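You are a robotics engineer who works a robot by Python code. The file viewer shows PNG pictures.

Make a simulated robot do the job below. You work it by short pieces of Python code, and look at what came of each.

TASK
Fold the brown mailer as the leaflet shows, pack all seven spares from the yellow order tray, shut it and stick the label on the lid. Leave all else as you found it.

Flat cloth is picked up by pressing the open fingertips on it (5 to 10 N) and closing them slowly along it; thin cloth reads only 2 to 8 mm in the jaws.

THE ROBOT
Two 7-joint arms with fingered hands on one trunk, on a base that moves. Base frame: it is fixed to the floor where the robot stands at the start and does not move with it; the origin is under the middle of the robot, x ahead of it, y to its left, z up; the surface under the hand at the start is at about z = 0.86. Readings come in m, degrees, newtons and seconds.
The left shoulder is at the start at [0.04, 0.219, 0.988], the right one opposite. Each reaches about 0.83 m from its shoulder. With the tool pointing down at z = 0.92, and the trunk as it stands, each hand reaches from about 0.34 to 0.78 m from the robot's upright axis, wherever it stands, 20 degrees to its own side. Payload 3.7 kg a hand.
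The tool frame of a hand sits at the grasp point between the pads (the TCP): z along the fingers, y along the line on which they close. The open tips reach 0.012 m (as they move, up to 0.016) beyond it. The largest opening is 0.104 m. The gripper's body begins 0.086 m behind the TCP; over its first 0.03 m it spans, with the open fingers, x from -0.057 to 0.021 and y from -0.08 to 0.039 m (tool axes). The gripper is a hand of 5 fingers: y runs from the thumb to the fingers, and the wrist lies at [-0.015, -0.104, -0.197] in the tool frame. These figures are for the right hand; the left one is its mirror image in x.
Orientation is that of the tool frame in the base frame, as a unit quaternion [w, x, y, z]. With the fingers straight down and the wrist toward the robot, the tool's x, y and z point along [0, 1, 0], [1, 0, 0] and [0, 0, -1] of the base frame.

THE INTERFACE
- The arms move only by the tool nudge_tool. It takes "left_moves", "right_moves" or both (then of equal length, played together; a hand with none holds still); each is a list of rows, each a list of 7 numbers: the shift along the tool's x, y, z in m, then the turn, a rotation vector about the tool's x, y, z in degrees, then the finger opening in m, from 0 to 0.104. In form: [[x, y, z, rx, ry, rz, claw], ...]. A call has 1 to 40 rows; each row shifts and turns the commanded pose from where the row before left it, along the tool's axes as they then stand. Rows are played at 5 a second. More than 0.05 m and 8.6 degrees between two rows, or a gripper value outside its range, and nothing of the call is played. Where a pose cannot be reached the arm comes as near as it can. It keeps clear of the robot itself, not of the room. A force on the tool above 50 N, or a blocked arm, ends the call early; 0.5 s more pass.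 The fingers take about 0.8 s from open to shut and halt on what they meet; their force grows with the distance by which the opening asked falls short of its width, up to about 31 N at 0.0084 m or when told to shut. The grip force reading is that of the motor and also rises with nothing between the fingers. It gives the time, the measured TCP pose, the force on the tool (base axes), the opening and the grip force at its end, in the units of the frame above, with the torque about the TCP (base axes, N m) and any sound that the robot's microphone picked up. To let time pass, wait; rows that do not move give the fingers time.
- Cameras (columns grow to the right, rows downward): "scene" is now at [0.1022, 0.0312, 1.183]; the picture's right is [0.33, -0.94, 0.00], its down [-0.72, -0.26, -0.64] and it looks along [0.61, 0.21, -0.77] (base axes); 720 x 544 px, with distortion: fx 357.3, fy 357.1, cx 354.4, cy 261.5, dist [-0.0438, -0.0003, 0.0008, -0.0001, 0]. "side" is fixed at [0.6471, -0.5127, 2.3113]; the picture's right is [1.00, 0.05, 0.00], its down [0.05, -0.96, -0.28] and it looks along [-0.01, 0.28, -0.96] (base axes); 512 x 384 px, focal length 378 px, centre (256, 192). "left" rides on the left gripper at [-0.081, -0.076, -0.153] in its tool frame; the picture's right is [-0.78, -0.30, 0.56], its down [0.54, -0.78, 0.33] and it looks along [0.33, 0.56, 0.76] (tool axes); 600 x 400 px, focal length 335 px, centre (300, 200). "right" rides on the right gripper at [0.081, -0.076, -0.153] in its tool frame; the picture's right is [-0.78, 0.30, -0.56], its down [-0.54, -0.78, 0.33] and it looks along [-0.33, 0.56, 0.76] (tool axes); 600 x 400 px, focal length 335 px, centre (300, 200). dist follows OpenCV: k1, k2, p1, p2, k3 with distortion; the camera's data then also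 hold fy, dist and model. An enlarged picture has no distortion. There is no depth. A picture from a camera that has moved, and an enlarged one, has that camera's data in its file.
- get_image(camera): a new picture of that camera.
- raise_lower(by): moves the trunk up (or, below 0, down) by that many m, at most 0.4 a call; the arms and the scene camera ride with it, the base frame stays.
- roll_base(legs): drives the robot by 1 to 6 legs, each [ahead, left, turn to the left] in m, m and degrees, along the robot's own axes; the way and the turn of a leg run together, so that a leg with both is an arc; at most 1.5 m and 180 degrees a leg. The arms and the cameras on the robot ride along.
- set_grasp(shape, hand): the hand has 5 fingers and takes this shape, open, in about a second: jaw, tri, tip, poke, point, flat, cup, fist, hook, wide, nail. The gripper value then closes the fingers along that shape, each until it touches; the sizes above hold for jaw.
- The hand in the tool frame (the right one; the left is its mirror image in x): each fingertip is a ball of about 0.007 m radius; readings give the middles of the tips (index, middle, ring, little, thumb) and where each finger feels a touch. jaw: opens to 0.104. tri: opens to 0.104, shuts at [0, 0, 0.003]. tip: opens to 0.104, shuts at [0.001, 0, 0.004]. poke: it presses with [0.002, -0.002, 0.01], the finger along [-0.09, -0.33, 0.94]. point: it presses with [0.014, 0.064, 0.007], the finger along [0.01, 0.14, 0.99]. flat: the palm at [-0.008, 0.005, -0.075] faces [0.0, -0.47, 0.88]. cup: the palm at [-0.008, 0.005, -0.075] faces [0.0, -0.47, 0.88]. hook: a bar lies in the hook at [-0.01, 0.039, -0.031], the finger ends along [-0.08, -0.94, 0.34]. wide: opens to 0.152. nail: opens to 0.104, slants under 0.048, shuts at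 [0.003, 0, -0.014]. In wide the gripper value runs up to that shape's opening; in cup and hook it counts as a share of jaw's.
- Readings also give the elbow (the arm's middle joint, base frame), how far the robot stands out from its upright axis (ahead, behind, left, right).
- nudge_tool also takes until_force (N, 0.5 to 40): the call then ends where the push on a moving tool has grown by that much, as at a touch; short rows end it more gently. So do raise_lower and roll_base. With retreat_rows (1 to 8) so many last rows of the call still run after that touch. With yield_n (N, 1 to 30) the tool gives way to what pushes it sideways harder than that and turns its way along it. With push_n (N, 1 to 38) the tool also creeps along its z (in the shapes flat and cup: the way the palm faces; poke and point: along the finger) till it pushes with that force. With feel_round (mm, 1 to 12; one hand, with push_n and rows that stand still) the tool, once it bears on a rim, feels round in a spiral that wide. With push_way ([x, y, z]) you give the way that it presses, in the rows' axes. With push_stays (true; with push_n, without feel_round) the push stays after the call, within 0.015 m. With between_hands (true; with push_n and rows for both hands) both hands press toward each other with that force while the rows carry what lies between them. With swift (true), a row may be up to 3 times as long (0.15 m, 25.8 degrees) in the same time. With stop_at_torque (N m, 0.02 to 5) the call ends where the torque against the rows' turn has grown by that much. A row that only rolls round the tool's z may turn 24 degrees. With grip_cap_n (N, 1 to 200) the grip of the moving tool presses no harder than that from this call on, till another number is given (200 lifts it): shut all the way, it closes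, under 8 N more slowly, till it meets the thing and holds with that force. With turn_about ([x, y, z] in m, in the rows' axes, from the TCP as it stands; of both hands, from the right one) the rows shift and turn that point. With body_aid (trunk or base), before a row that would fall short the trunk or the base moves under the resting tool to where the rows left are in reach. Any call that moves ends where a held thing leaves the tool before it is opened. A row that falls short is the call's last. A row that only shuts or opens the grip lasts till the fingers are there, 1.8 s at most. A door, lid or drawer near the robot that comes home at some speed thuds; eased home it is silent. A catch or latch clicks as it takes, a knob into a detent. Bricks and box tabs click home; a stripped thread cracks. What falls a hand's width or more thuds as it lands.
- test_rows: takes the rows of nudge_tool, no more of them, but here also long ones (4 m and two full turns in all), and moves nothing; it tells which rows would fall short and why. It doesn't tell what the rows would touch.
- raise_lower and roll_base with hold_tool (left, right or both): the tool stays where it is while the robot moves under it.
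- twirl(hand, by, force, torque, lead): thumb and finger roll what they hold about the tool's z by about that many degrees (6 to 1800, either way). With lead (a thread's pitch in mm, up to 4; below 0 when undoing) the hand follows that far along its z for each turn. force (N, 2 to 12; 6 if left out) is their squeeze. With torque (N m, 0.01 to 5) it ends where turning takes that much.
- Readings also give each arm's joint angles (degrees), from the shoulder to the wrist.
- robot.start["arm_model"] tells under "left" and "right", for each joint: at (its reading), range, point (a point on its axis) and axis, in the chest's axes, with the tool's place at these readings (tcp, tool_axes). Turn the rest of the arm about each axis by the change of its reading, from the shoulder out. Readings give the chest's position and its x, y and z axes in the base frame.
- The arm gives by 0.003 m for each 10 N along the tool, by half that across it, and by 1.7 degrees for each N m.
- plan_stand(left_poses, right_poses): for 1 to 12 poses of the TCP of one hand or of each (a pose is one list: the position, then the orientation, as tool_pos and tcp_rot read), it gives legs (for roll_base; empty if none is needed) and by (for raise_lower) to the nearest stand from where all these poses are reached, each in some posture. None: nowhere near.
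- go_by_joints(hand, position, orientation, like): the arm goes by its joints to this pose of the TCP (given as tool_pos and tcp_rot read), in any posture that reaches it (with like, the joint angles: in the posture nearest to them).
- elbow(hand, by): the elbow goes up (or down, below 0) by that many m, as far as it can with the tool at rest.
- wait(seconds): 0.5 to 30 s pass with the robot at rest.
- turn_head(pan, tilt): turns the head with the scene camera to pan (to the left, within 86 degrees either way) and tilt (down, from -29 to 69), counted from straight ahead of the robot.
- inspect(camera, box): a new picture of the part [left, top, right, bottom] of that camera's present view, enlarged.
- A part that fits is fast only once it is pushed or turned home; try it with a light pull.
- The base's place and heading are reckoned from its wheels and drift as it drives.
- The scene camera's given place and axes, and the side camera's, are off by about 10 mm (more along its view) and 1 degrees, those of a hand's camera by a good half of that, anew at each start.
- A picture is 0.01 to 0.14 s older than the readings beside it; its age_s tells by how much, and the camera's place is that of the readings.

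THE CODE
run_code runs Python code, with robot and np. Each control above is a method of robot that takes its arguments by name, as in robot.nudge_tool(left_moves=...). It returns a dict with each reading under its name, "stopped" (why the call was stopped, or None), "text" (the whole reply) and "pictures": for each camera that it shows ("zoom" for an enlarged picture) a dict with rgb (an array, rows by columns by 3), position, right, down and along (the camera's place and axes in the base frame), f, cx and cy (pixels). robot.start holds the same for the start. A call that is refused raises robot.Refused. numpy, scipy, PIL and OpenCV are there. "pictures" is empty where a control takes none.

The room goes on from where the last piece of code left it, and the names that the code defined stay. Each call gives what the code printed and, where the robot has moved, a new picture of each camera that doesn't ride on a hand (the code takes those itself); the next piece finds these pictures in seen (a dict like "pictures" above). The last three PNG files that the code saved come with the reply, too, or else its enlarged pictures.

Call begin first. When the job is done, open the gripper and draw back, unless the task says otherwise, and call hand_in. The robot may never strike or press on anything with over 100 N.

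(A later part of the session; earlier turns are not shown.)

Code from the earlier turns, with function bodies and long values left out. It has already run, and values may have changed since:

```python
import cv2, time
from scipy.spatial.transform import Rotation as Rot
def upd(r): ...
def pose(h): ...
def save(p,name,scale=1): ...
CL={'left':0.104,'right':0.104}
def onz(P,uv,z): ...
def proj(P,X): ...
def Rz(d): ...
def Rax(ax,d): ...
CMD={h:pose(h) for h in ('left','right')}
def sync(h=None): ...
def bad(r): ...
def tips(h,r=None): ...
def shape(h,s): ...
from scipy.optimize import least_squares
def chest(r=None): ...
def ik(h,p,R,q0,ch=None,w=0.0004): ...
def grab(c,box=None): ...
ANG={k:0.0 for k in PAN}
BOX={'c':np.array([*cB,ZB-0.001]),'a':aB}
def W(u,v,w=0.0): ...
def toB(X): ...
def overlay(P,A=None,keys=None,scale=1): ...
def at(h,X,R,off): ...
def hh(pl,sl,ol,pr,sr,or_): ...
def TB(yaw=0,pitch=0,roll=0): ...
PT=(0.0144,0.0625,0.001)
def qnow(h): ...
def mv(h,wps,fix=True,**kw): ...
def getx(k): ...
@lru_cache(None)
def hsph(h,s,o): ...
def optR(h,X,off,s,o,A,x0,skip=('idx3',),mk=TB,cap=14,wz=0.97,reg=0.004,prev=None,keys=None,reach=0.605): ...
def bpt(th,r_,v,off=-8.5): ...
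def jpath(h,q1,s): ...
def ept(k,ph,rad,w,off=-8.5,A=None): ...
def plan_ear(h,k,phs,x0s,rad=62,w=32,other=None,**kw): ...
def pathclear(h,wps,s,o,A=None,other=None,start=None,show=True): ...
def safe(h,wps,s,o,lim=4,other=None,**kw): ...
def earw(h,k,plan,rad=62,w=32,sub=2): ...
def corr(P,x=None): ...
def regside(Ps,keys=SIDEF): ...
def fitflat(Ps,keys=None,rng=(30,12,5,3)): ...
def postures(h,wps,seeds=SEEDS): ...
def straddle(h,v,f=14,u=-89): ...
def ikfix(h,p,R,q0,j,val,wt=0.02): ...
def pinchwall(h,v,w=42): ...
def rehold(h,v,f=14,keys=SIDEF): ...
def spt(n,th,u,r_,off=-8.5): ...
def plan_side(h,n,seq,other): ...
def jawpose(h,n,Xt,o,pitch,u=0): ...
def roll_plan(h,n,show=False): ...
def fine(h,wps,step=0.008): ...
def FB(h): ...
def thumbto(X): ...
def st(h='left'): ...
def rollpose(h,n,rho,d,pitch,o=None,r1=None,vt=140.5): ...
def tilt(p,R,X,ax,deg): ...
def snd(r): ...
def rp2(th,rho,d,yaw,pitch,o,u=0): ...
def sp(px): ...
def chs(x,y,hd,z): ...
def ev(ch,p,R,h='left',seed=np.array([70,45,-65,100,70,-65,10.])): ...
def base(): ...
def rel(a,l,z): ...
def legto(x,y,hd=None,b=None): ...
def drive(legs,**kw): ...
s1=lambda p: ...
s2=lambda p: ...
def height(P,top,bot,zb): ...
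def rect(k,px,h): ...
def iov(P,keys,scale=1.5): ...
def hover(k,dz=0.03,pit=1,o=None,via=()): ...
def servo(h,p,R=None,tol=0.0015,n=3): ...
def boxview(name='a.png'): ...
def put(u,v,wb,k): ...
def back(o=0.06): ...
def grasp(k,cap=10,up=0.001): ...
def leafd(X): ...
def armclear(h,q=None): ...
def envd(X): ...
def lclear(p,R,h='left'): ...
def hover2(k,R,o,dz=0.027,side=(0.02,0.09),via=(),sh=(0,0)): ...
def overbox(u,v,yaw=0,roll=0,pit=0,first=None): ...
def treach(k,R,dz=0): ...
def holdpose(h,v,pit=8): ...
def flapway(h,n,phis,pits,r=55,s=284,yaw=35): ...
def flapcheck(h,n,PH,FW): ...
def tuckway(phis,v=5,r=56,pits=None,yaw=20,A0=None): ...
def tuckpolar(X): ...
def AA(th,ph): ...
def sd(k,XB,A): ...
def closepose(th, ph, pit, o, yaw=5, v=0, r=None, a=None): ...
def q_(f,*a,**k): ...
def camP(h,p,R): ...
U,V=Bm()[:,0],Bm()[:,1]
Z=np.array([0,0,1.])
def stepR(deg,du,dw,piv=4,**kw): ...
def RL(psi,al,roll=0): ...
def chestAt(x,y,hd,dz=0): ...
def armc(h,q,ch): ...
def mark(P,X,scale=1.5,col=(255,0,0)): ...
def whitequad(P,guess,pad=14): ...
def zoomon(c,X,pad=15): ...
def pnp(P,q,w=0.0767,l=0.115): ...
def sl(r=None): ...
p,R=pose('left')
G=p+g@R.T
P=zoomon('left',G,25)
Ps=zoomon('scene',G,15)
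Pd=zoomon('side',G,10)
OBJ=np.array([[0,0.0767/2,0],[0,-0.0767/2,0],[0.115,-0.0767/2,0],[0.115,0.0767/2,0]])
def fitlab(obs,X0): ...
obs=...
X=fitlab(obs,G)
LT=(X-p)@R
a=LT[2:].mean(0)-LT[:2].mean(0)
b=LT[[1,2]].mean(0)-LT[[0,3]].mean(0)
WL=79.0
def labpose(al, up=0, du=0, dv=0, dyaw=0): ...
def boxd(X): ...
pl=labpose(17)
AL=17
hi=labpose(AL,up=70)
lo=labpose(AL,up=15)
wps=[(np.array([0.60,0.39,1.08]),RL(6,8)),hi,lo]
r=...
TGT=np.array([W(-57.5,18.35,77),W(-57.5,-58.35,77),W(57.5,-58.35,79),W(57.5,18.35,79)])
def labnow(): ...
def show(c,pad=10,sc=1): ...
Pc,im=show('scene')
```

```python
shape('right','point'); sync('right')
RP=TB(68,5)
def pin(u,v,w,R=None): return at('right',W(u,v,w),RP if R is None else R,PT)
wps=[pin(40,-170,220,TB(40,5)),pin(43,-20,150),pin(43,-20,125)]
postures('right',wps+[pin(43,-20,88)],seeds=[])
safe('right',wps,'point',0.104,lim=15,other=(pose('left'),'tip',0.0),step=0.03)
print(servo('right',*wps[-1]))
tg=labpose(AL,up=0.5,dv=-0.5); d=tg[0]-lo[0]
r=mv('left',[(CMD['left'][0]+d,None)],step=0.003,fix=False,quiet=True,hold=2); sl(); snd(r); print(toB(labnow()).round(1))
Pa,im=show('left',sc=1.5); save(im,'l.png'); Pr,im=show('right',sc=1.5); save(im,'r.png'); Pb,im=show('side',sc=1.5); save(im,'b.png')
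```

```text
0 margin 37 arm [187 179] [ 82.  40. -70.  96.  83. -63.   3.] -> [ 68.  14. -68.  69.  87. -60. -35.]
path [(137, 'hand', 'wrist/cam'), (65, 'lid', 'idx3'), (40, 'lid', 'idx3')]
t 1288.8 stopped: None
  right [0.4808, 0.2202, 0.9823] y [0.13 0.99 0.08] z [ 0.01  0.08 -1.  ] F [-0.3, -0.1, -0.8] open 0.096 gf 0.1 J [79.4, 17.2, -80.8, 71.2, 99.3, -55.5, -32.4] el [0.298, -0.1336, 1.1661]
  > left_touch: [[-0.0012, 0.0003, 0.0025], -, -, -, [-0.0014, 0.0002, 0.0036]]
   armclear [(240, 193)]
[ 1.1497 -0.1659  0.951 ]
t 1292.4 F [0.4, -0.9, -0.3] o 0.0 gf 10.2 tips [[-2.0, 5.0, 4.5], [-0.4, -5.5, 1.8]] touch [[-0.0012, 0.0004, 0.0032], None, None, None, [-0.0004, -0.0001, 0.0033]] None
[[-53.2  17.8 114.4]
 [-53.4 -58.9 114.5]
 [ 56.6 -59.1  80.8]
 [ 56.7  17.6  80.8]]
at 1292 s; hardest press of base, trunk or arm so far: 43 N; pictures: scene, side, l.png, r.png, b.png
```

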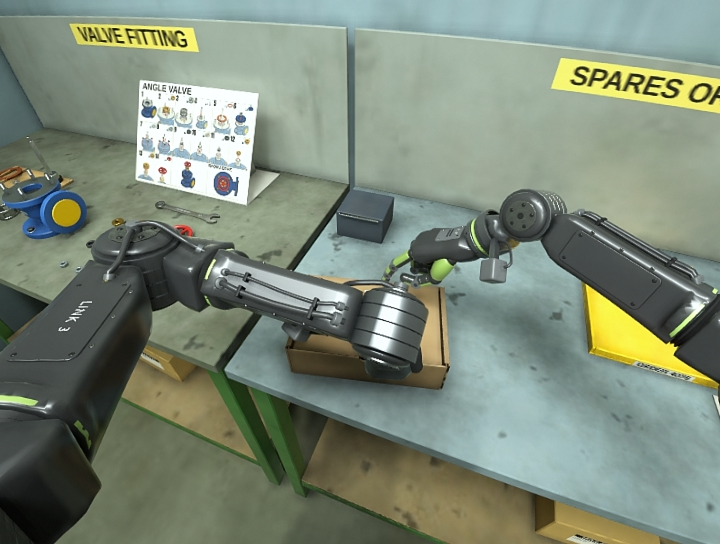

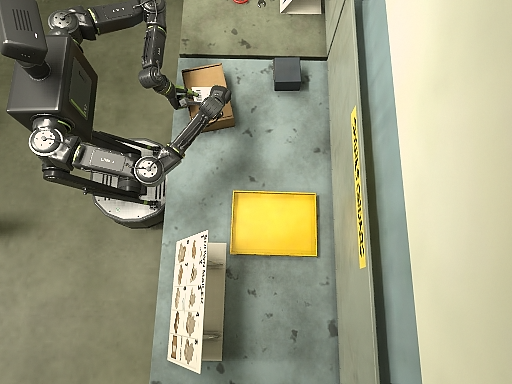

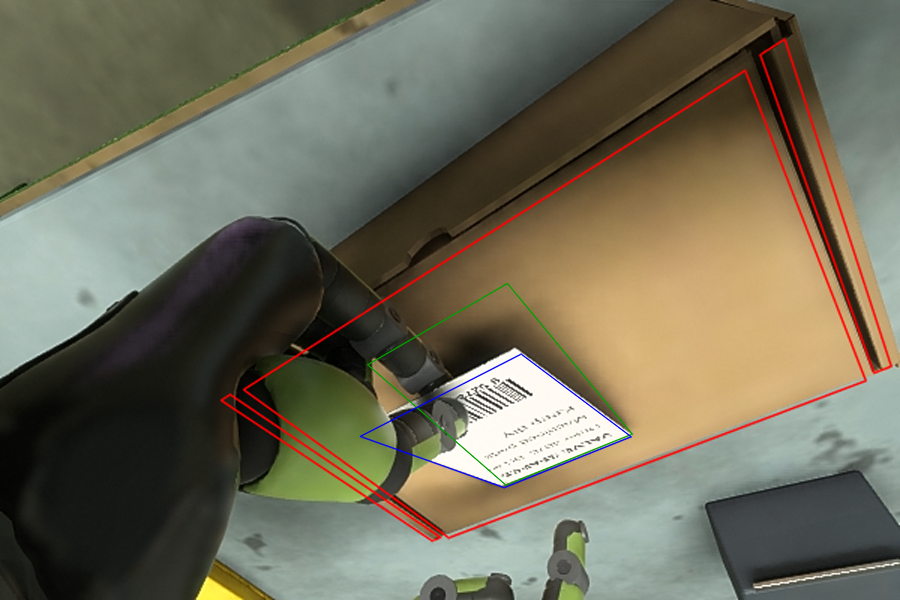

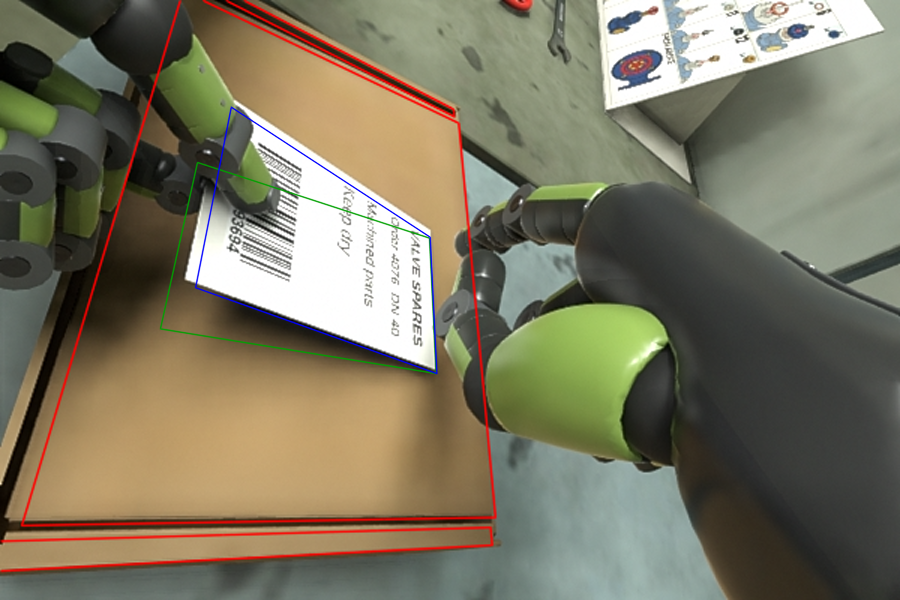

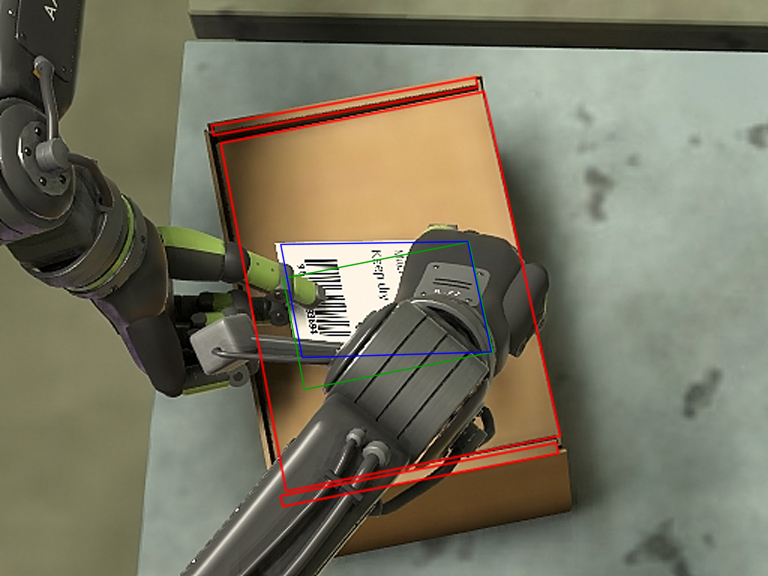

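```python
r=mv('left',[(CMD['left'][0]-Z*0.0015,None)],step=0.003,fix=False,quiet=True,hold=1); sl()
print(toB(tips('right'))[0].round(1))
r=mv('right',[(CMD['right'][0]-Z*0.024+U*0.0,None)],step=0.008,fix=False,quiet=True,hold=1); print(toB(tips('right'))[0].round(1),FB('right'))
for i in range(9):
    r=mv('right',[(CMD['right'][0]-Z*0.0015,None)],fix=False,quiet=True,hold=3); snd(r)
    print(toB(tips('right'))[0].round(1),FB('right'),FB('left'),r.get('right_touch'),r['left_finger_force'])
    if bad(r) or FB('right')[2]>2.2: break
Pa,im=show('left',sc=1.5); save(im,'l.png'); Pr,im=show('right',sc=1.5); save(im,'r.png')
```

```text
t 1292.9 F [0.7, 0.2, 0.0] o 0.0 gf 10.1 tips [[-2.0, 5.0, 4.5], [-0.4, -5.5, 1.8]] touch [[-0.0012, -0.0003, 0.0034], None, None, None, [-0.0006, 0.0001, 0.0036]] None
[ 44.4 -20.5 127.7]
[ 45.5 -21.6 102.7] [ 0.8 -0.7  0.1]
[ 45.1 -19.7 101.2] [-0.1  0.  -0.3] [-0.5  1.   0. ] None 10.0
[ 45.1 -19.4 100.7] [-0.3 -0.7 -0.9] [ 0.2 -0.3  0.2] None 10.3
[ 44.7 -19.9  98. ] [0.  0.1 0.3] [-0.1 -0.6  0.3] None 10.1
[ 45.8 -18.9  96.7] [ 0.8 -0.4  0.5] [ 0.5  0.9 -0.2] None 10.1
[ 44.1 -19.5  96.4] [ 1.3 -0.3 -0.4] [-0.4  0.3  0.3] None 9.7
[ 43.8 -20.8  94.4] [-0.   0.7  0.5] [0.7 0.7 0. ] None 9.6
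[ 44.2 -19.9  90.7] [ 0.1 -0.4  0.7] [ 0.7  0.1 -0.6] [[0.0159, 0.0617, 0.0058], None, None, None, None] 9.8
[ 44.2 -21.8  88.8] [ 0.5 -0.2  0.6] [-0.9  0.2 -0.8] [[0.0146, 0.0604, 0.0056], None, None, None, None] 9.4
[ 45.2 -19.1  87.8] [0.8 0.4 0.4] [0.2 0.5 0. ] [[0.0163, 0.0605, 0.006], None, None, None, None] 10.1
at 1302 s; hardest press of base, trunk or arm so far: 43 N; pictures: scene, side, l.png, r.png
```

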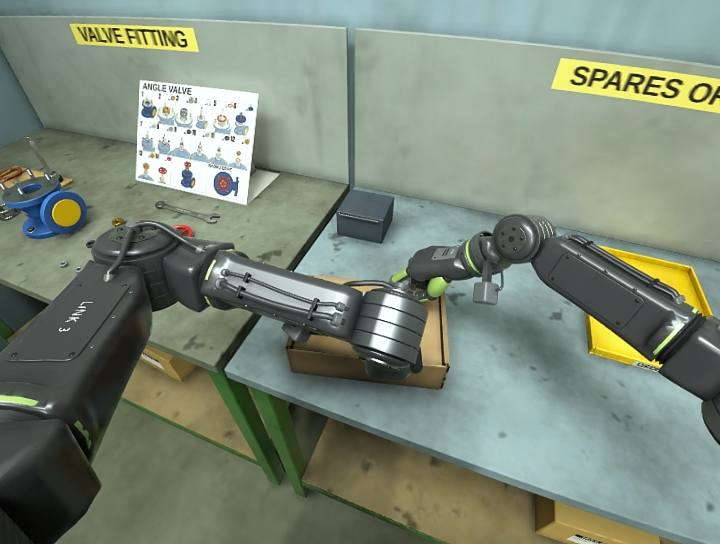

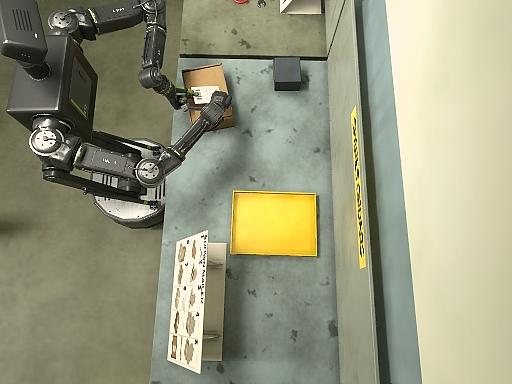

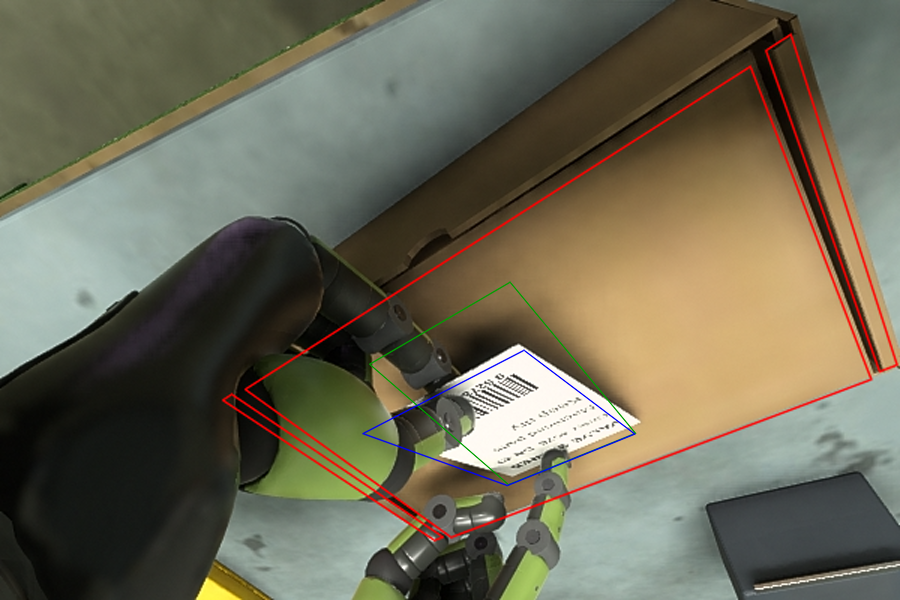

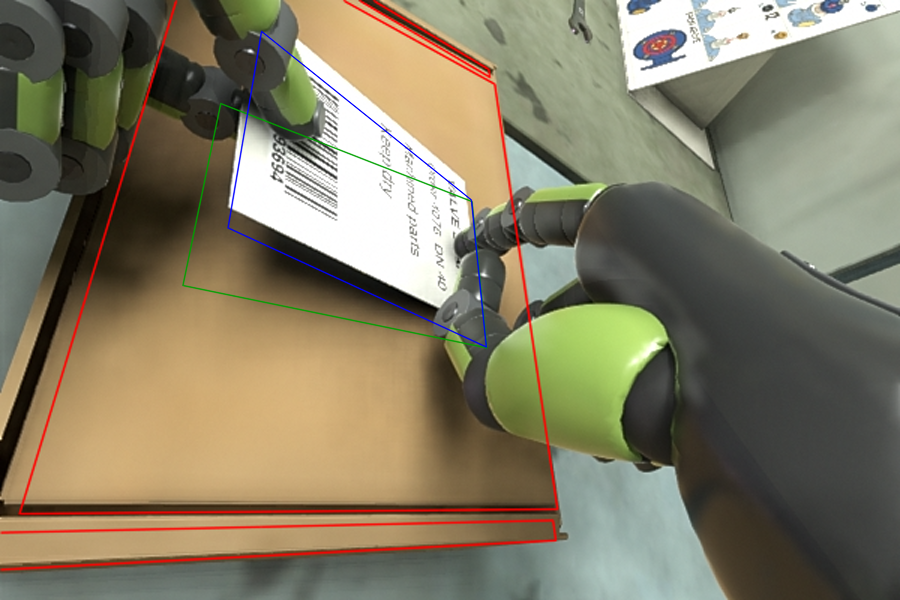

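```python
r=mv('right',[(CMD['right'][0]+Z*0.012,None)],step=0.006,fix=False,quiet=True)
r=mv('right',[pin(20,-75,135)],step=0.02,fix=False,quiet=True,hold=1)
G=labnow(); P=zoomon('left',G,25); save(P,'l.png'); Pr=zoomon('right',G,25); save(Pr,'r.png'); Pd=zoomon('side',np.array([W(u,v,78) for u,v in ((-88,134),(-88,-134),(88,-134),(88,134))]),3); save(Pd,'b.png',1.5)
print(proj(P,G).round(0),proj(Pr,G).round(0),(proj(Pd,G)*1.5).round(0))
```

```text
[[345.  84.]
 [ 66. 229.]
 [316. 318.]
 [537. 229.]] [[206.  50.]
 [185. 221.]
 [418. 352.]
 [407. 211.]] [[259. 236.]
 [285. 372.]
 [512. 364.]
 [483. 232.]]
at 1305 s; hardest press of base, trunk or arm so far: 43 N; pictures: scene, side, l.png, r.png, b.png
```

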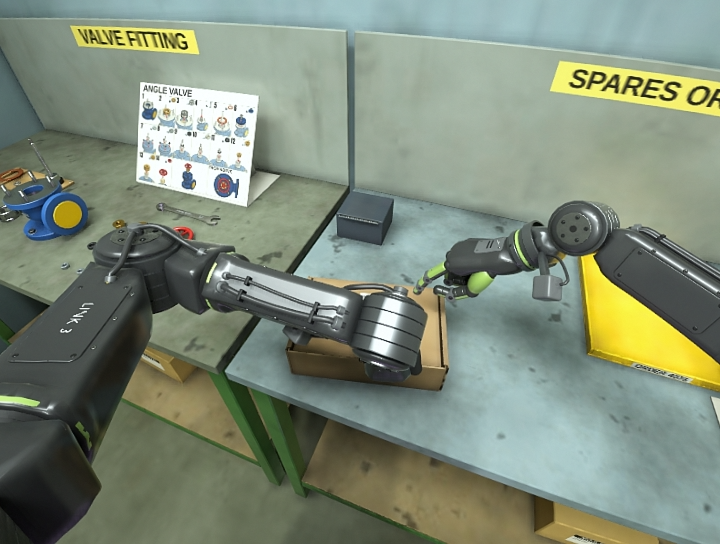

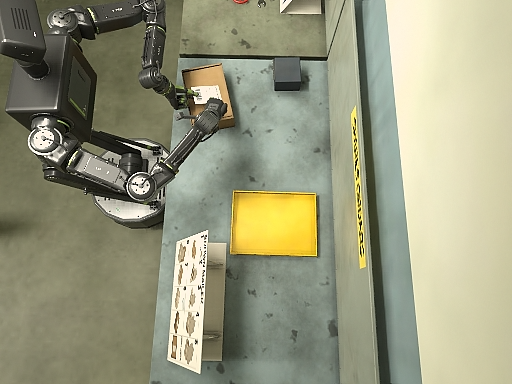

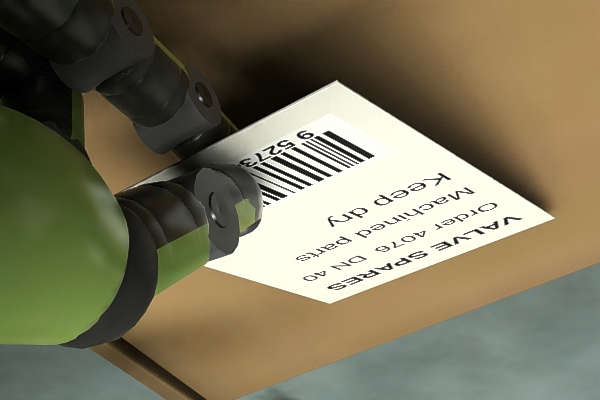

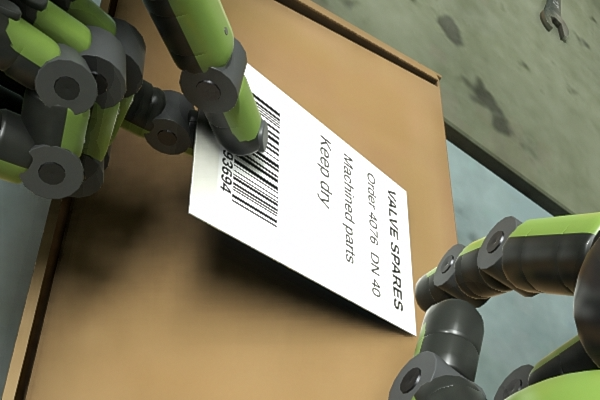

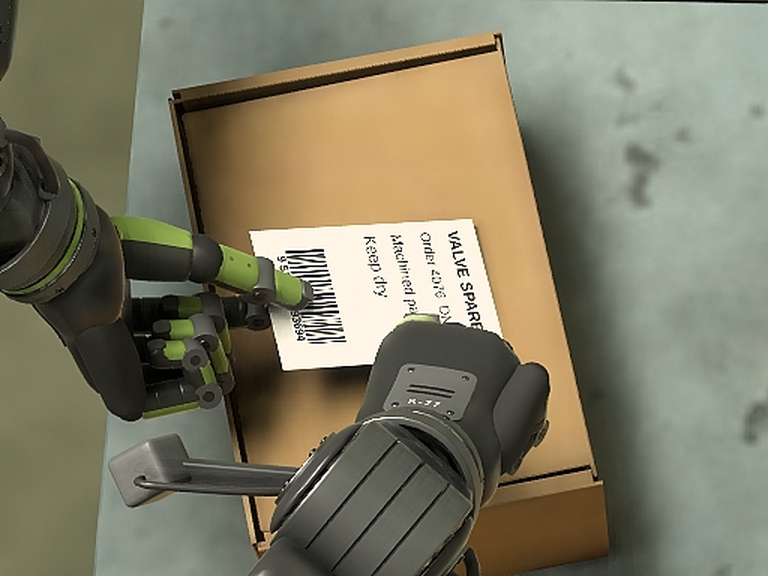

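```python
obs=[(P,0,(337,81)),(P,3,(554,217)),(P,2,(331,303)),(Pr,1,(189,213)),(Pr,2,(416,335)),(Pr,3,(406,192)),(Pd,0,(249/1.5,231/1.5)),(Pd,1,(283/1.5,370/1.5)),(Pd,3,(473/1.5,219/1.5))]
X=fitlab(obs,G); XB=toB(X); print(XB.round(1)); a=XB[2:].mean(0)-XB[:2].mean(0); print('yaw',np.degrees(np.arctan2(a[1],a[0])),'tilt',np.degrees(np.arctan2(-a[2],np.hypot(a[0],a[1]))))
# box corners in the side picture for reference
for nm,uv in (('lid back-left',(497,50)),('lid back-right',(588,467)),('lid front-left',(184,114))):
    print(nm,toB(onz(Pd,np.array([uv])/1.5,BOX['c'][2]+0.078)).round(1))
print('label far-left on lid',toB(onz(Pd,np.array([(473,219)])/1.5,BOX['c'][2]+0.078)).round(1))
```

```text
res [1.2 1.  1.8 1.5 1.2 2.1 0.4 0.6 0.7]
[[-57.3  18.9 117.5]
 [-54.  -57.7 114.3]
 [ 55.4 -51.5  79.5]
 [ 52.1  25.   82.6]]
yaw 3.2131288200783357 tilt 17.66274332668592
lid back-left [[ 83.3 122.6  78. ]]
lid back-right [[  82.8 -121.5   78. ]]
lid front-left [[-81.1 118.6  78. ]]
label far-left on lid [[52.8 27.6 78. ]]
at 1305 s; hardest press of base, trunk or arm so far: 43 N; pictures: none, as the robot has not moved
```

```python
p,R=pose('left'); X2=X.copy(); X2[[0,3],2]-=0.001; X2[[1,2],2]+=0.001; LT=(X2-p)@R
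WL=81.0
r=mv('left',[(CMD['left'][0]+Z*0.007,None)],step=0.003,fix=False,quiet=True); sl()
tg=labpose(16,up=6,du=0.5)
r=mv('left',[tg],step=0.004,ang=1.5,fix=False,quiet=True,hold=1); print(servo('left',*tg,tol=0.001)); sl()
print(toB(labnow()).round(1))
r=mv('left',[(CMD['left'][0]-Z*0.008,None)],step=0.002,fix=False,quiet=True,hold=1); sl(); print(toB(labnow()).round(1))
C,Rr,Nn=hsph('left','tip',0.0); p,R=pose('left'); print('hand to box',(boxd(p+C@R.T)-Rr*1000).min())
G=labnow(); P=zoomon('left',G,25); save(P,'l.png'); Pr=zoomon('right',G,25); save(Pr,'r.png'); Pd=zoomon('side',np.array([W(u,v,78) for u,v in ((-88,134),(-88,-134),(88,-134),(88,134))]),3); save(Pd,'b.png',1.5)
print(proj(P,G).round(0),proj(Pr,G).round(0),(proj(Pd,G)*1.5).round(0))
```

```text
t 1305.5 F [0.3, 0.4, 0.1] o 0.0 gf 10.5 tips [[-4.9, 3.5, 4.7], [-2.7, -6.5, 3.2]] touch [[-0.0035, 0.0, 0.0043], None, None, None, [-0.0042, -0.002, 0.0032]] None
[ 0.1689  0.2561 -0.0057]
t 1307.0 F [-0.1, 0.3, 0.1] o 0.0 gf 9.9 tips [[-4.9, 3.5, 4.7], [-2.7, -6.5, 3.2]] touch [[-0.0046, 0.0005, 0.0042], None, None, None, [-0.0034, -0.0012, 0.0028]] None
[[-52.1  18.4 118.6]
 [-52.6 -58.2 118.7]
 [ 58.1 -58.1  87.3]
 [ 58.5  18.5  87.2]]
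t 1308.4 F [-0.7, -0.3, 0.5] o 0.0 gf 10.3 tips [[-4.9, 3.5, 4.7], [-2.7, -6.5, 3.2]] touch [[-0.0036, -0.0006, 0.0033], None, None, None, [-0.0041, -0.0008, 0.0033]] None
[[-52.4  17.8 109.9]
 [-52.9 -58.9 110. ]
 [ 57.7 -58.7  78.6]
 [ 58.2  17.9  78.5]]
hand to box 3.179982597041459
[[329.  90.]
 [ 64. 236.]
 [324. 313.]
 [539. 223.]] [[204.  50.]
 [182. 223.]
 [421. 351.]
 [411. 209.]] [[262. 240.]
 [287. 375.]
 [514. 365.]
 [487. 233.]]
at 1308 s; hardest press of base, trunk or arm so far: 43 N; pictures: scene, side, l.png, r.png, b.png
```

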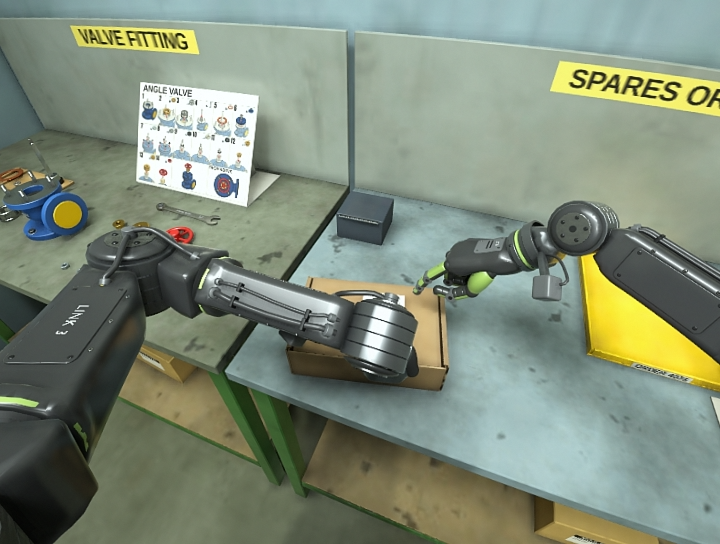

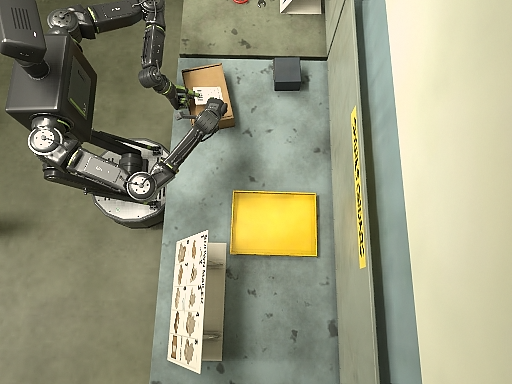

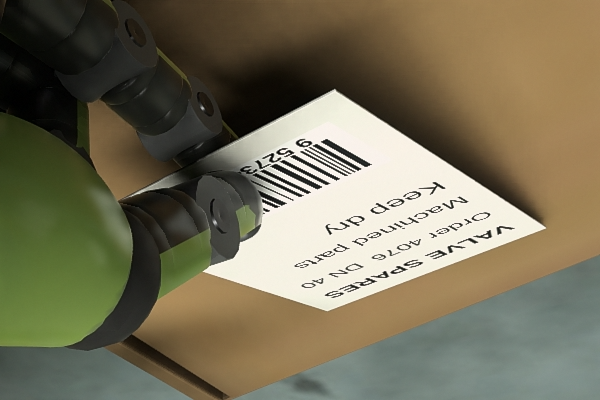

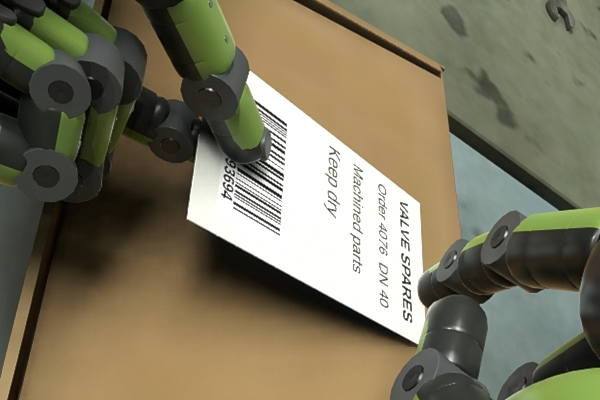

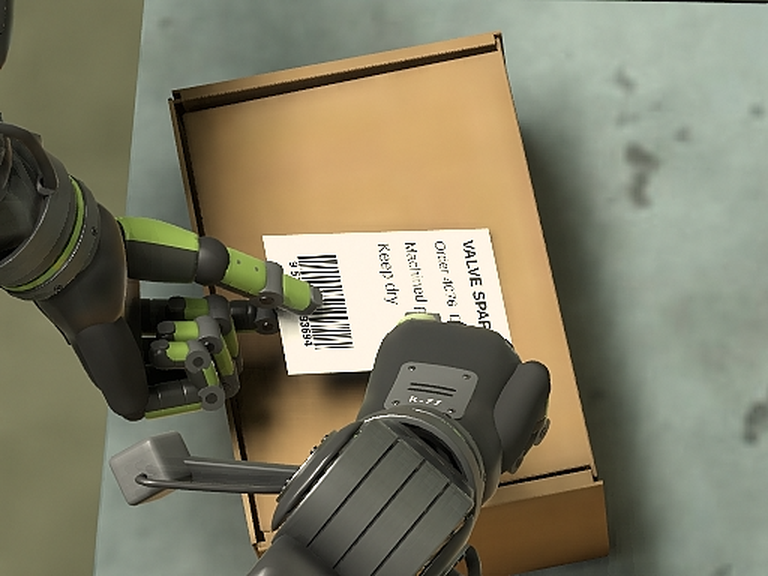

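```python
obs=[(P,0,(334,89)),(P,3,(545,229)),(P,2,(327,311)),(Pr,1,(187,219)),(Pr,2,(419,345)),(Pr,3,(420,203)),(Pd,0,(262/1.5,235/1.5)),(Pd,1,(288/1.5,375/1.5)),(Pd,3,(488/1.5,229/1.5))]
X=fitlab(obs,G); XB=toB(X); print(XB.round(1)); a=XB[2:].mean(0)-XB[:2].mean(0); yw=np.degrees(np.arctan2(a[1],a[0])); print('yaw',yw,'tilt',np.degrees(np.arctan2(-a[2],np.hypot(a[0],a[1]))))
p,R=pose('left'); LT=(X-p)@R
r=mv('right',[pin(42,-20,120),pin(42,-20,97)],step=0.015,fix=False,quiet=True,hold=1); print(servo('right',*pin(42,-20,97),tol=0.001)); print(toB(tips('right'))[0].round(1)); sl()
Pa,im=show('left',sc=1.5); save(im,'l.png')
```

```text
res [1.2 0.6 0.6 1.8 1.9 2.2 0.1 0.9 0.8]
[[-51.9  19.3 111.4]
 [-52.7 -57.3 108.9]
 [ 58.2 -57.4  78.6]
 [ 59.   19.2  81.1]]
yaw -0.05473203815572723 tilt 15.275239081360779
[ 0.1183 -3.0172 -0.649 ]
[ 41.4 -23.6  96.5]
t 1312.2 F [0.2, -0.1, 0.1] o 0.0 gf 9.4 tips [[-4.9, 3.5, 4.7], [-2.7, -6.5, 3.2]] touch [[-0.0035, -0.0005, 0.0029], None, None, None, [-0.0036, -0.0014, 0.0031]] None
at 1312 s; hardest press of base, trunk or arm so far: 43 N; pictures: scene, side, l.png
```

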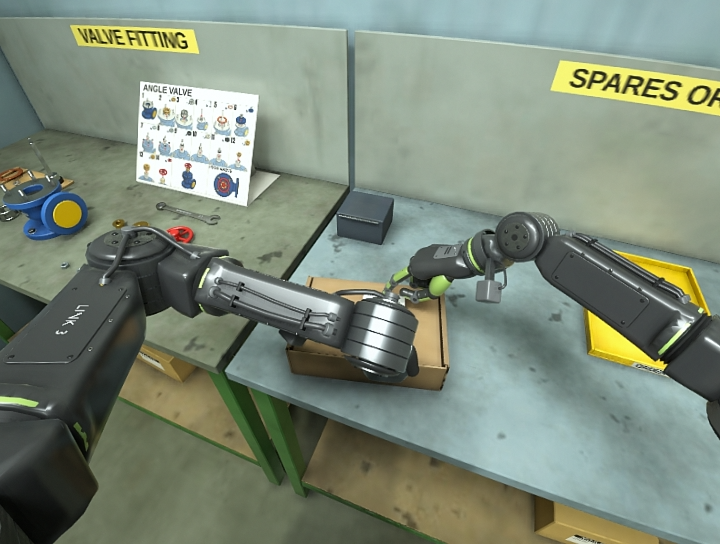

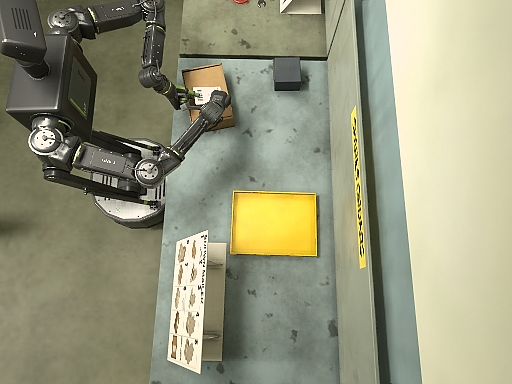

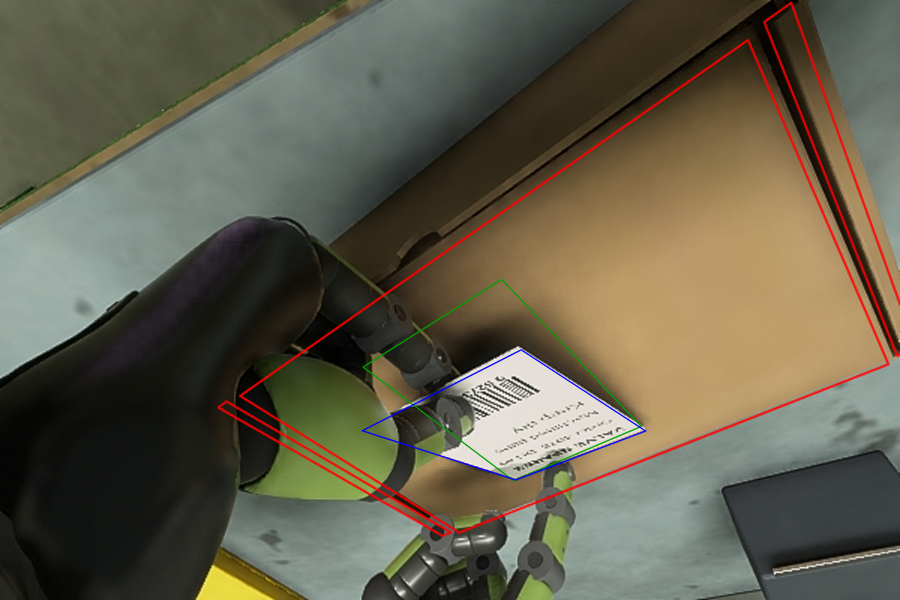

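```python
pw=[float(x) for x in pose('right')[1].T@np.array([0,0,-1.])]
r=upd(robot.nudge_tool(right_moves=[[0,0,0,0,0,0,CL['right']]]*12,push_n=3,push_way=pw,push_stays=True)); snd(r)
print(toB(tips('right'))[0].round(1),FB('right'),r.get('right_touch')); sl()
Pa,im=show('left',sc=1.5); save(im,'l.png'); Pr,im=show('right',sc=1.5); save(im,'r.png')
```

```text
[ 41.1 -21.   87.2] [0.  0.2 2.4] [[0.0143, 0.0626, 0.0054], None, None, None, None]
t 1315.1 F [-0.6, -0.4, -0.8] o 0.0 gf 10.0 tips [[-4.9, 3.5, 4.7], [-2.7, -6.5, 3.2]] touch [[-0.0043, -0.0002, 0.0043], None, None, None, [-0.0045, 0.0005, 0.0034]] None
at 1315 s; hardest press of base, trunk or arm so far: 43 N; pictures: scene, side, l.png, r.png
```

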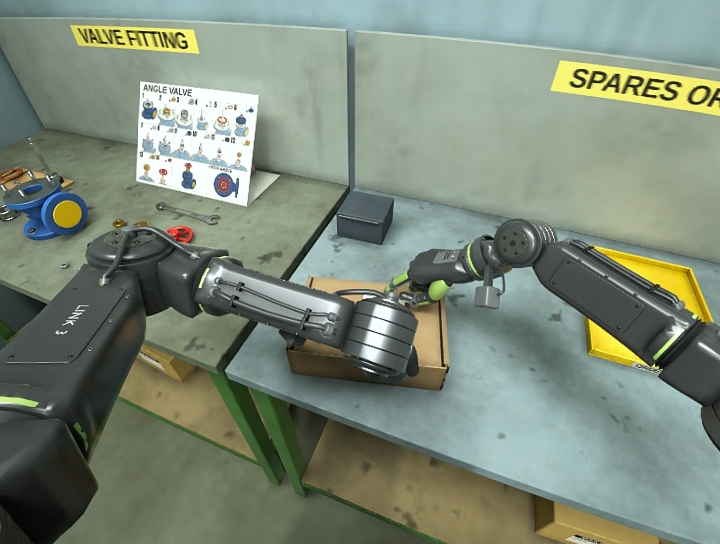

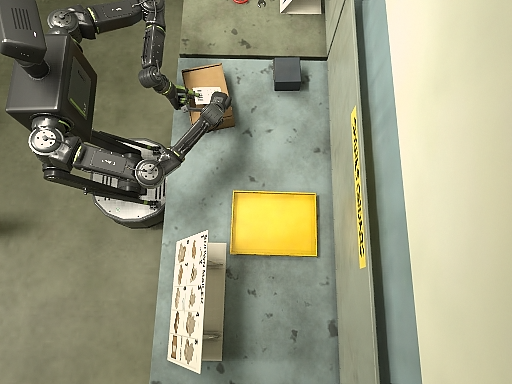

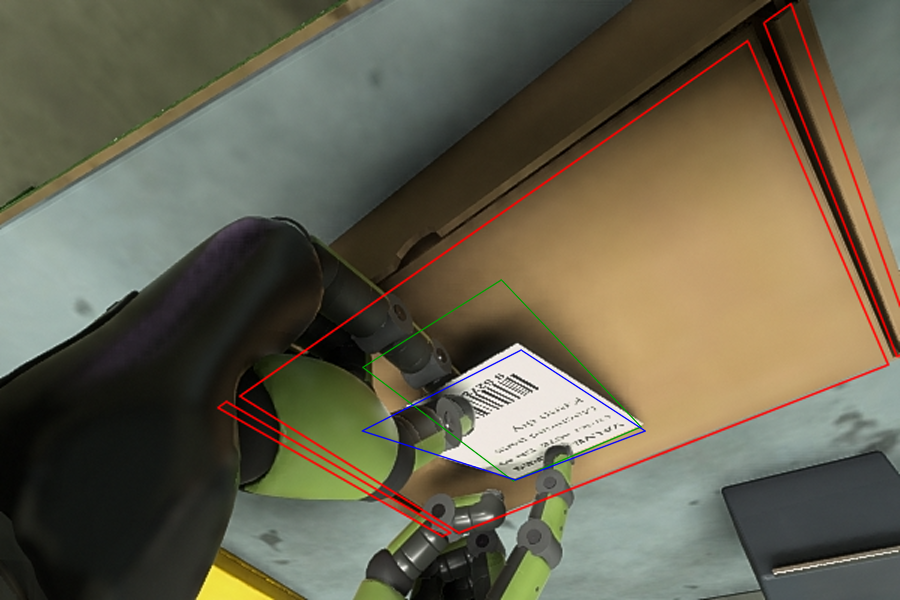

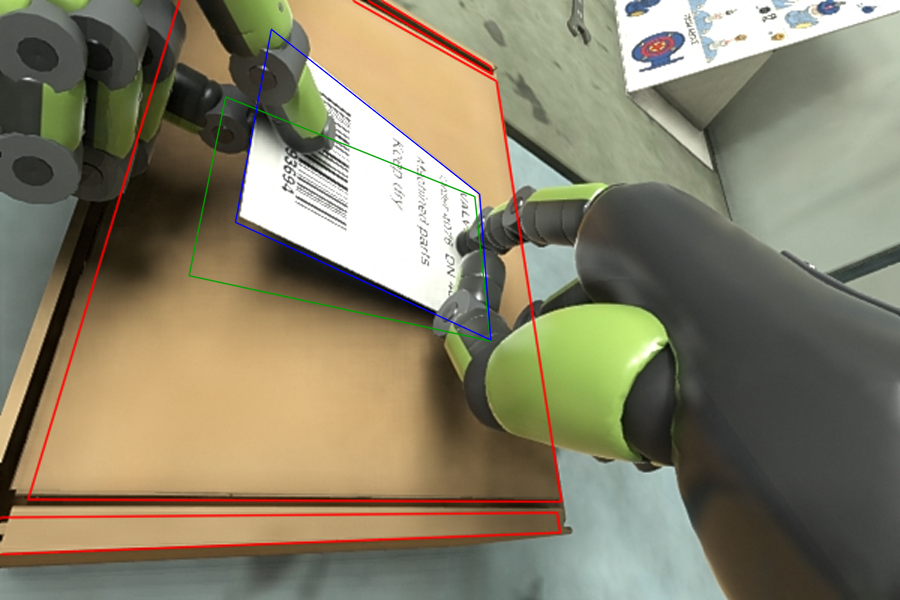

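```python
r=mv('left',[(None,None,0.009)],fix=False,quiet=True,hold=3); sl(); snd(r); print(toB(tips('right'))[0].round(1),FB('right'))
Pa,im=show('left',sc=1.5); save(im,'l0.png')
r=mv('left',[(CMD['left'][0]-U*0.012+Z*0.001,None),(CMD['left'][0]-U*0.034+Z*0.003,None)],step=0.003,fix=False,quiet=True,hold=3); sl(); snd(r); print(toB(tips('right'))[0].round(1),FB('right'))
Pa,im=show('left',sc=1.5); save(im,'l.png'); Pr,im=show('right',sc=1.5); save(im,'r.png')
```

```text
t 1317.0 F [-1.1, 0.0, -0.4] o 0.0091 gf 0.2 tips [[-5.3, 11.3, 3.9], [-2.6, -10.5, 2.9]] touch [[-0.0046, 0.005, 0.0032], None, None, None, None] None
[ 40.4 -21.8  87.1] [ 0.8 -0.3  2.3]
t 1320.6 F [0.2, 0.6, -0.2] o 0.0115 gf 0.0 tips [[-1.7, 11.3, 4.9], [-0.5, -12.6, 3.2]] touch None None
[ 41.3 -22.3  84. ] [-0.1 -1.3  2.1]
at 1321 s; hardest press of base, trunk or arm so far: 43 N; pictures: scene, side, l0.png, l.png, r.png
```

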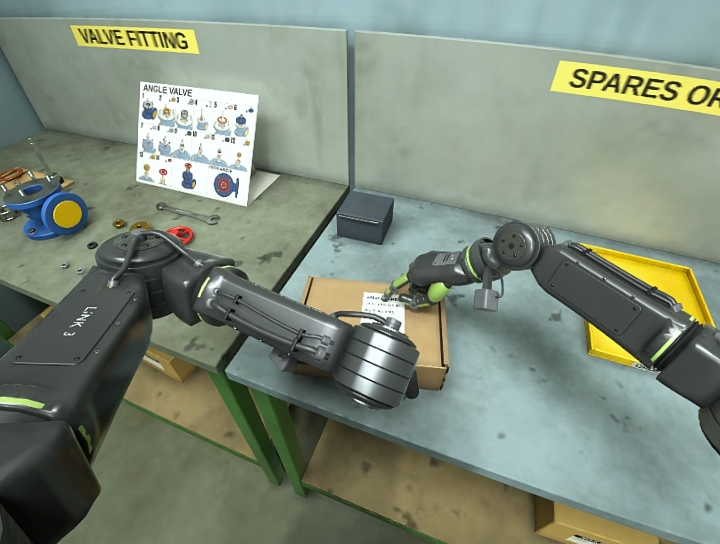

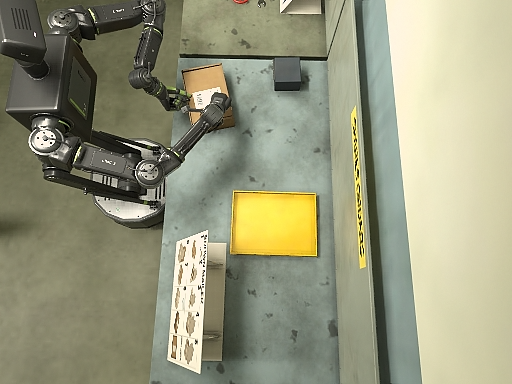

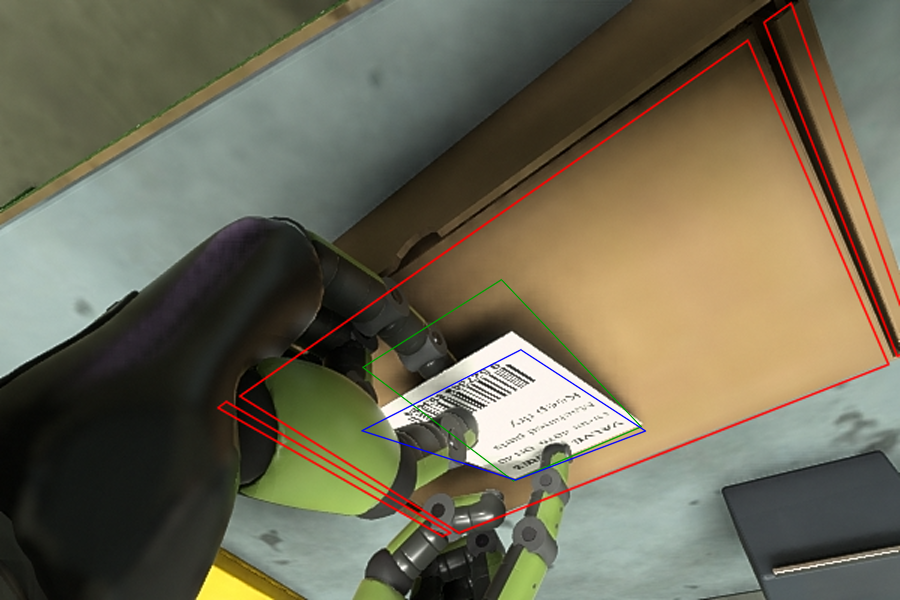

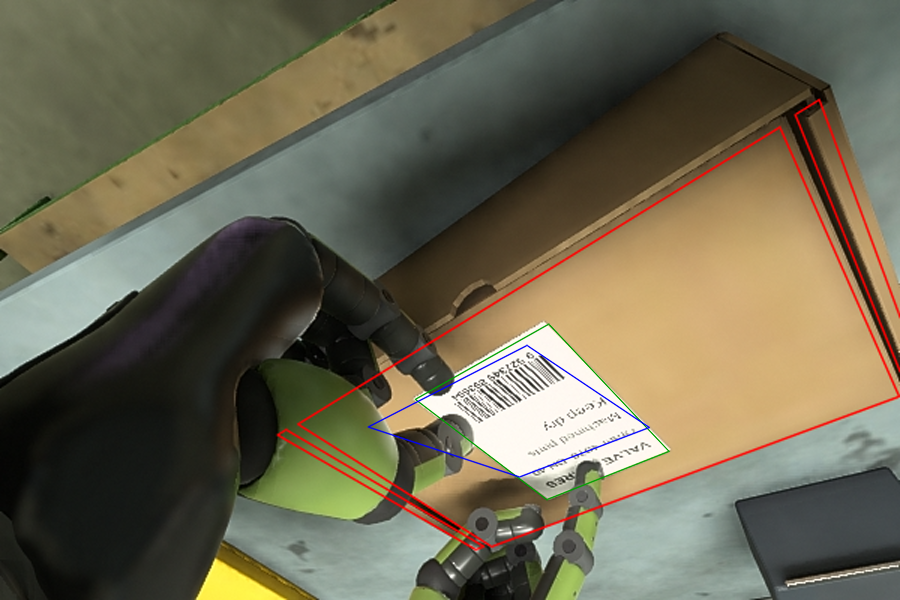

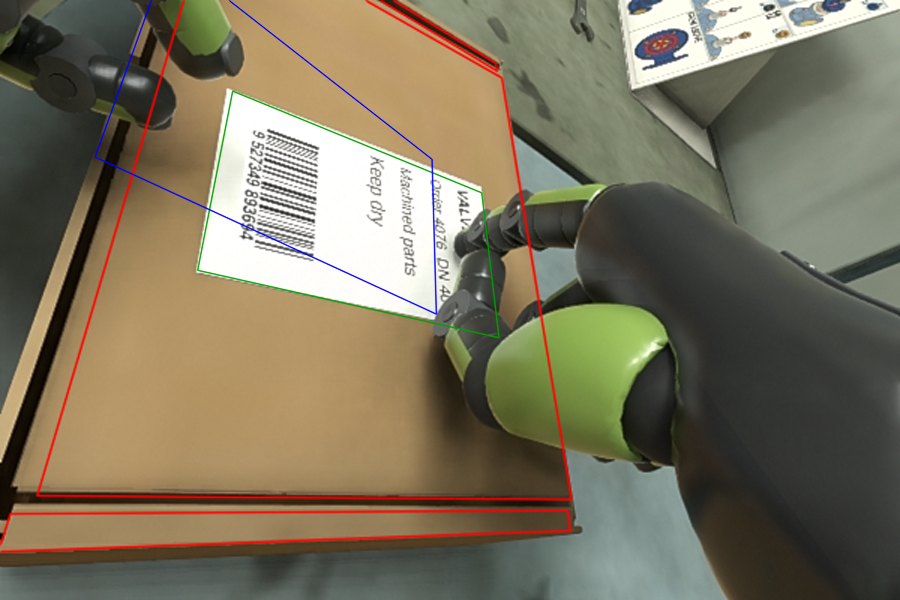

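```python
r=mv('left',[(CMD['left'][0]+Z*0.04,None),(W(-70,200,200),RL(5,22))],step=0.025,fix=False); snd(r)
def pressR(f,rows=10):
    pw=[float(x) for x in pose('right')[1].T@np.array([0,0,-1.])]
    r=upd(robot.nudge_tool(right_moves=[[0,0,0,0,0,0,CL['right']]]*rows,push_n=f,push_way=pw)); snd(r)
    print(toB(tips('right'))[0].round(1),FB('right'),[x is not None for x in r.get('right_touch',[])],r['stopped']); sync('right'); return r
def upR(h=0.012):
    mv('right',[(CMD['right'][0]+Z*h,None)],step=0.006,fix=False,quiet=True); sync('right')
r=pressR(10,8); upR(0.016)
for u,v in ((0,-20),(-42,-20)):
    mv('right',[pin(u,v,100),pin(u,v,88)],step=0.015,quiet=True,fix=False); r=pressR(12); upR(0.016)
    if bad(r): break
Pr,im=show('right',sc=1.5); save(im,'r.png')
```

```text
TEST left left hand would fall short: row 9, 10, 11 (row 9: joint 4 at its end (1 is at the shoulder); short by 0.023 m and 1.0 degrees; the last pose is in reach with the trunk moved by -0.05 m; with body_aid the robot looks for a place from which the rows are in reach)
left fingertips at the last pose, as now bent (base frame): [[0.312, 0.47, 1.05], [0.271, 0.458, 1.084], [0.266, 0.44, 1.09], [0.261, 0.429, 1.093], [0.32, 0.47, 1.073]]
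Traceback (most recent call last):
  File "code261", line 1, in <module>
    r=mv('left',[(CMD['left'][0]+Z*0.04,None),(W(-70,200,200),RL(5,22))],step=0.025,fix=False); snd(r)
  File "code57", line 8, in mv
    r=_mv(h,wps,**kw)
  File "code13", line 23, in mv
    if not t.startswith('every row'): print('TEST',h,t); raise RuntimeError('unreachable')
                                                         ^^^^^^^^^^^^^^^^^^^^^^^^^^^^^^^^^
RuntimeError: unreachable
at 1321 s; hardest press of base, trunk or arm so far: 43 N; pictures: scene, side
```

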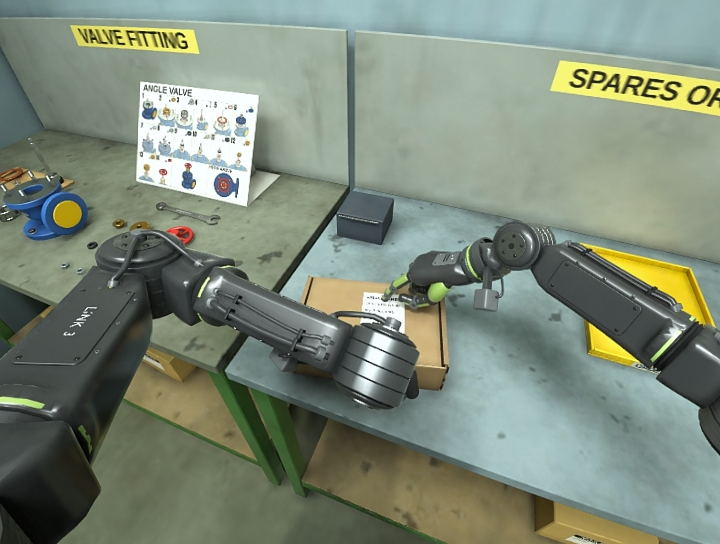

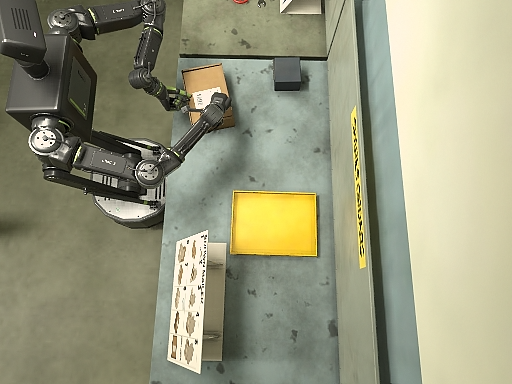

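```python
wps=[(CMD['left'][0]+Z*0.03,CMD['left'][1]),(W(-40,90,160),RL(0,25)),(W(20,190,170),RL(-15,25))]
postures('left',wps,seeds=[])
r=safe('left',wps,'tip',0.012,lim=8,other=(pose('right'),'point',0.104),step=0.025,fix=False); snd(r)
def pressR(f,rows=10):
    pw=[float(x) for x in pose('right')[1].T@np.array([0,0,-1.])]
    r=upd(robot.nudge_tool(right_moves=[[0,0,0,0,0,0,CL['right']]]*rows,push_n=f,push_way=pw)); snd(r)
    print(toB(tips('right'))[0].round(1),FB('right'),[x is not None for x in r.get('right_touch',[])],r['stopped']); sync('right'); return r
def upR(h=0.012):
    mv('right',[(CMD['right'][0]+Z*h,None)],step=0.006,fix=False,quiet=True); sync('right')
r=pressR(10,8); upR(0.016)
for u,v in ((0,-20),(-42,-20)):
    mv('right',[pin(u,v,100),pin(u,v,88)],step=0.015,quiet=True,fix=False); r=pressR(12); upR(0.016)
    if bad(r): break
Pr,im=show('right',sc=1.5); save(im,'r.png')
```

```text
0 margin 8 arm [272 543] [  97.   27. -107.  130.   56.  -84.  -61.] -> [  76.   79.  -77.  122.   75.  -65. -153.]
path [(24, 'front', 'idx2'), (40, 'front', 'idx2'), (58, 'front', 'mid1')]
t 1324.2 stopped: None
  left [0.4032, 0.4816, 1.0324] y [-0.4   0.11 -0.91] z [ 0.88 -0.24 -0.42] F [0.2, 0.2, -0.1] open 0.0115 gf 0.1 J [82.0, 78.6, -83.4, 121.7, 75.4, -64.3, -152.7] el [0.0255, 0.6694, 1.2124]
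  > right_touch: [[0.0139, 0.0627, 0.0052], -, -, -, -]
   armclear [(302, 779)]
[ 42.4 -20.6  83. ] [-1.3 -0.5 10. ] [True, False, False, False, False] None
resync right 7.8 1.4
[  2.1 -17.9  80.3] [-2.8 -2.9 12.3] [True, False, False, False, False] None
resync right 6.5 1.5
resync right 3.5 0.3
[-43.8 -18.2  79.1] [-1.1 -2.8 10.9] [True, False, False, False, False] None
resync right 6.6 1.6
at 1337 s; hardest press of base, trunk or arm so far: 43 N; pictures: scene, side, r.png
```

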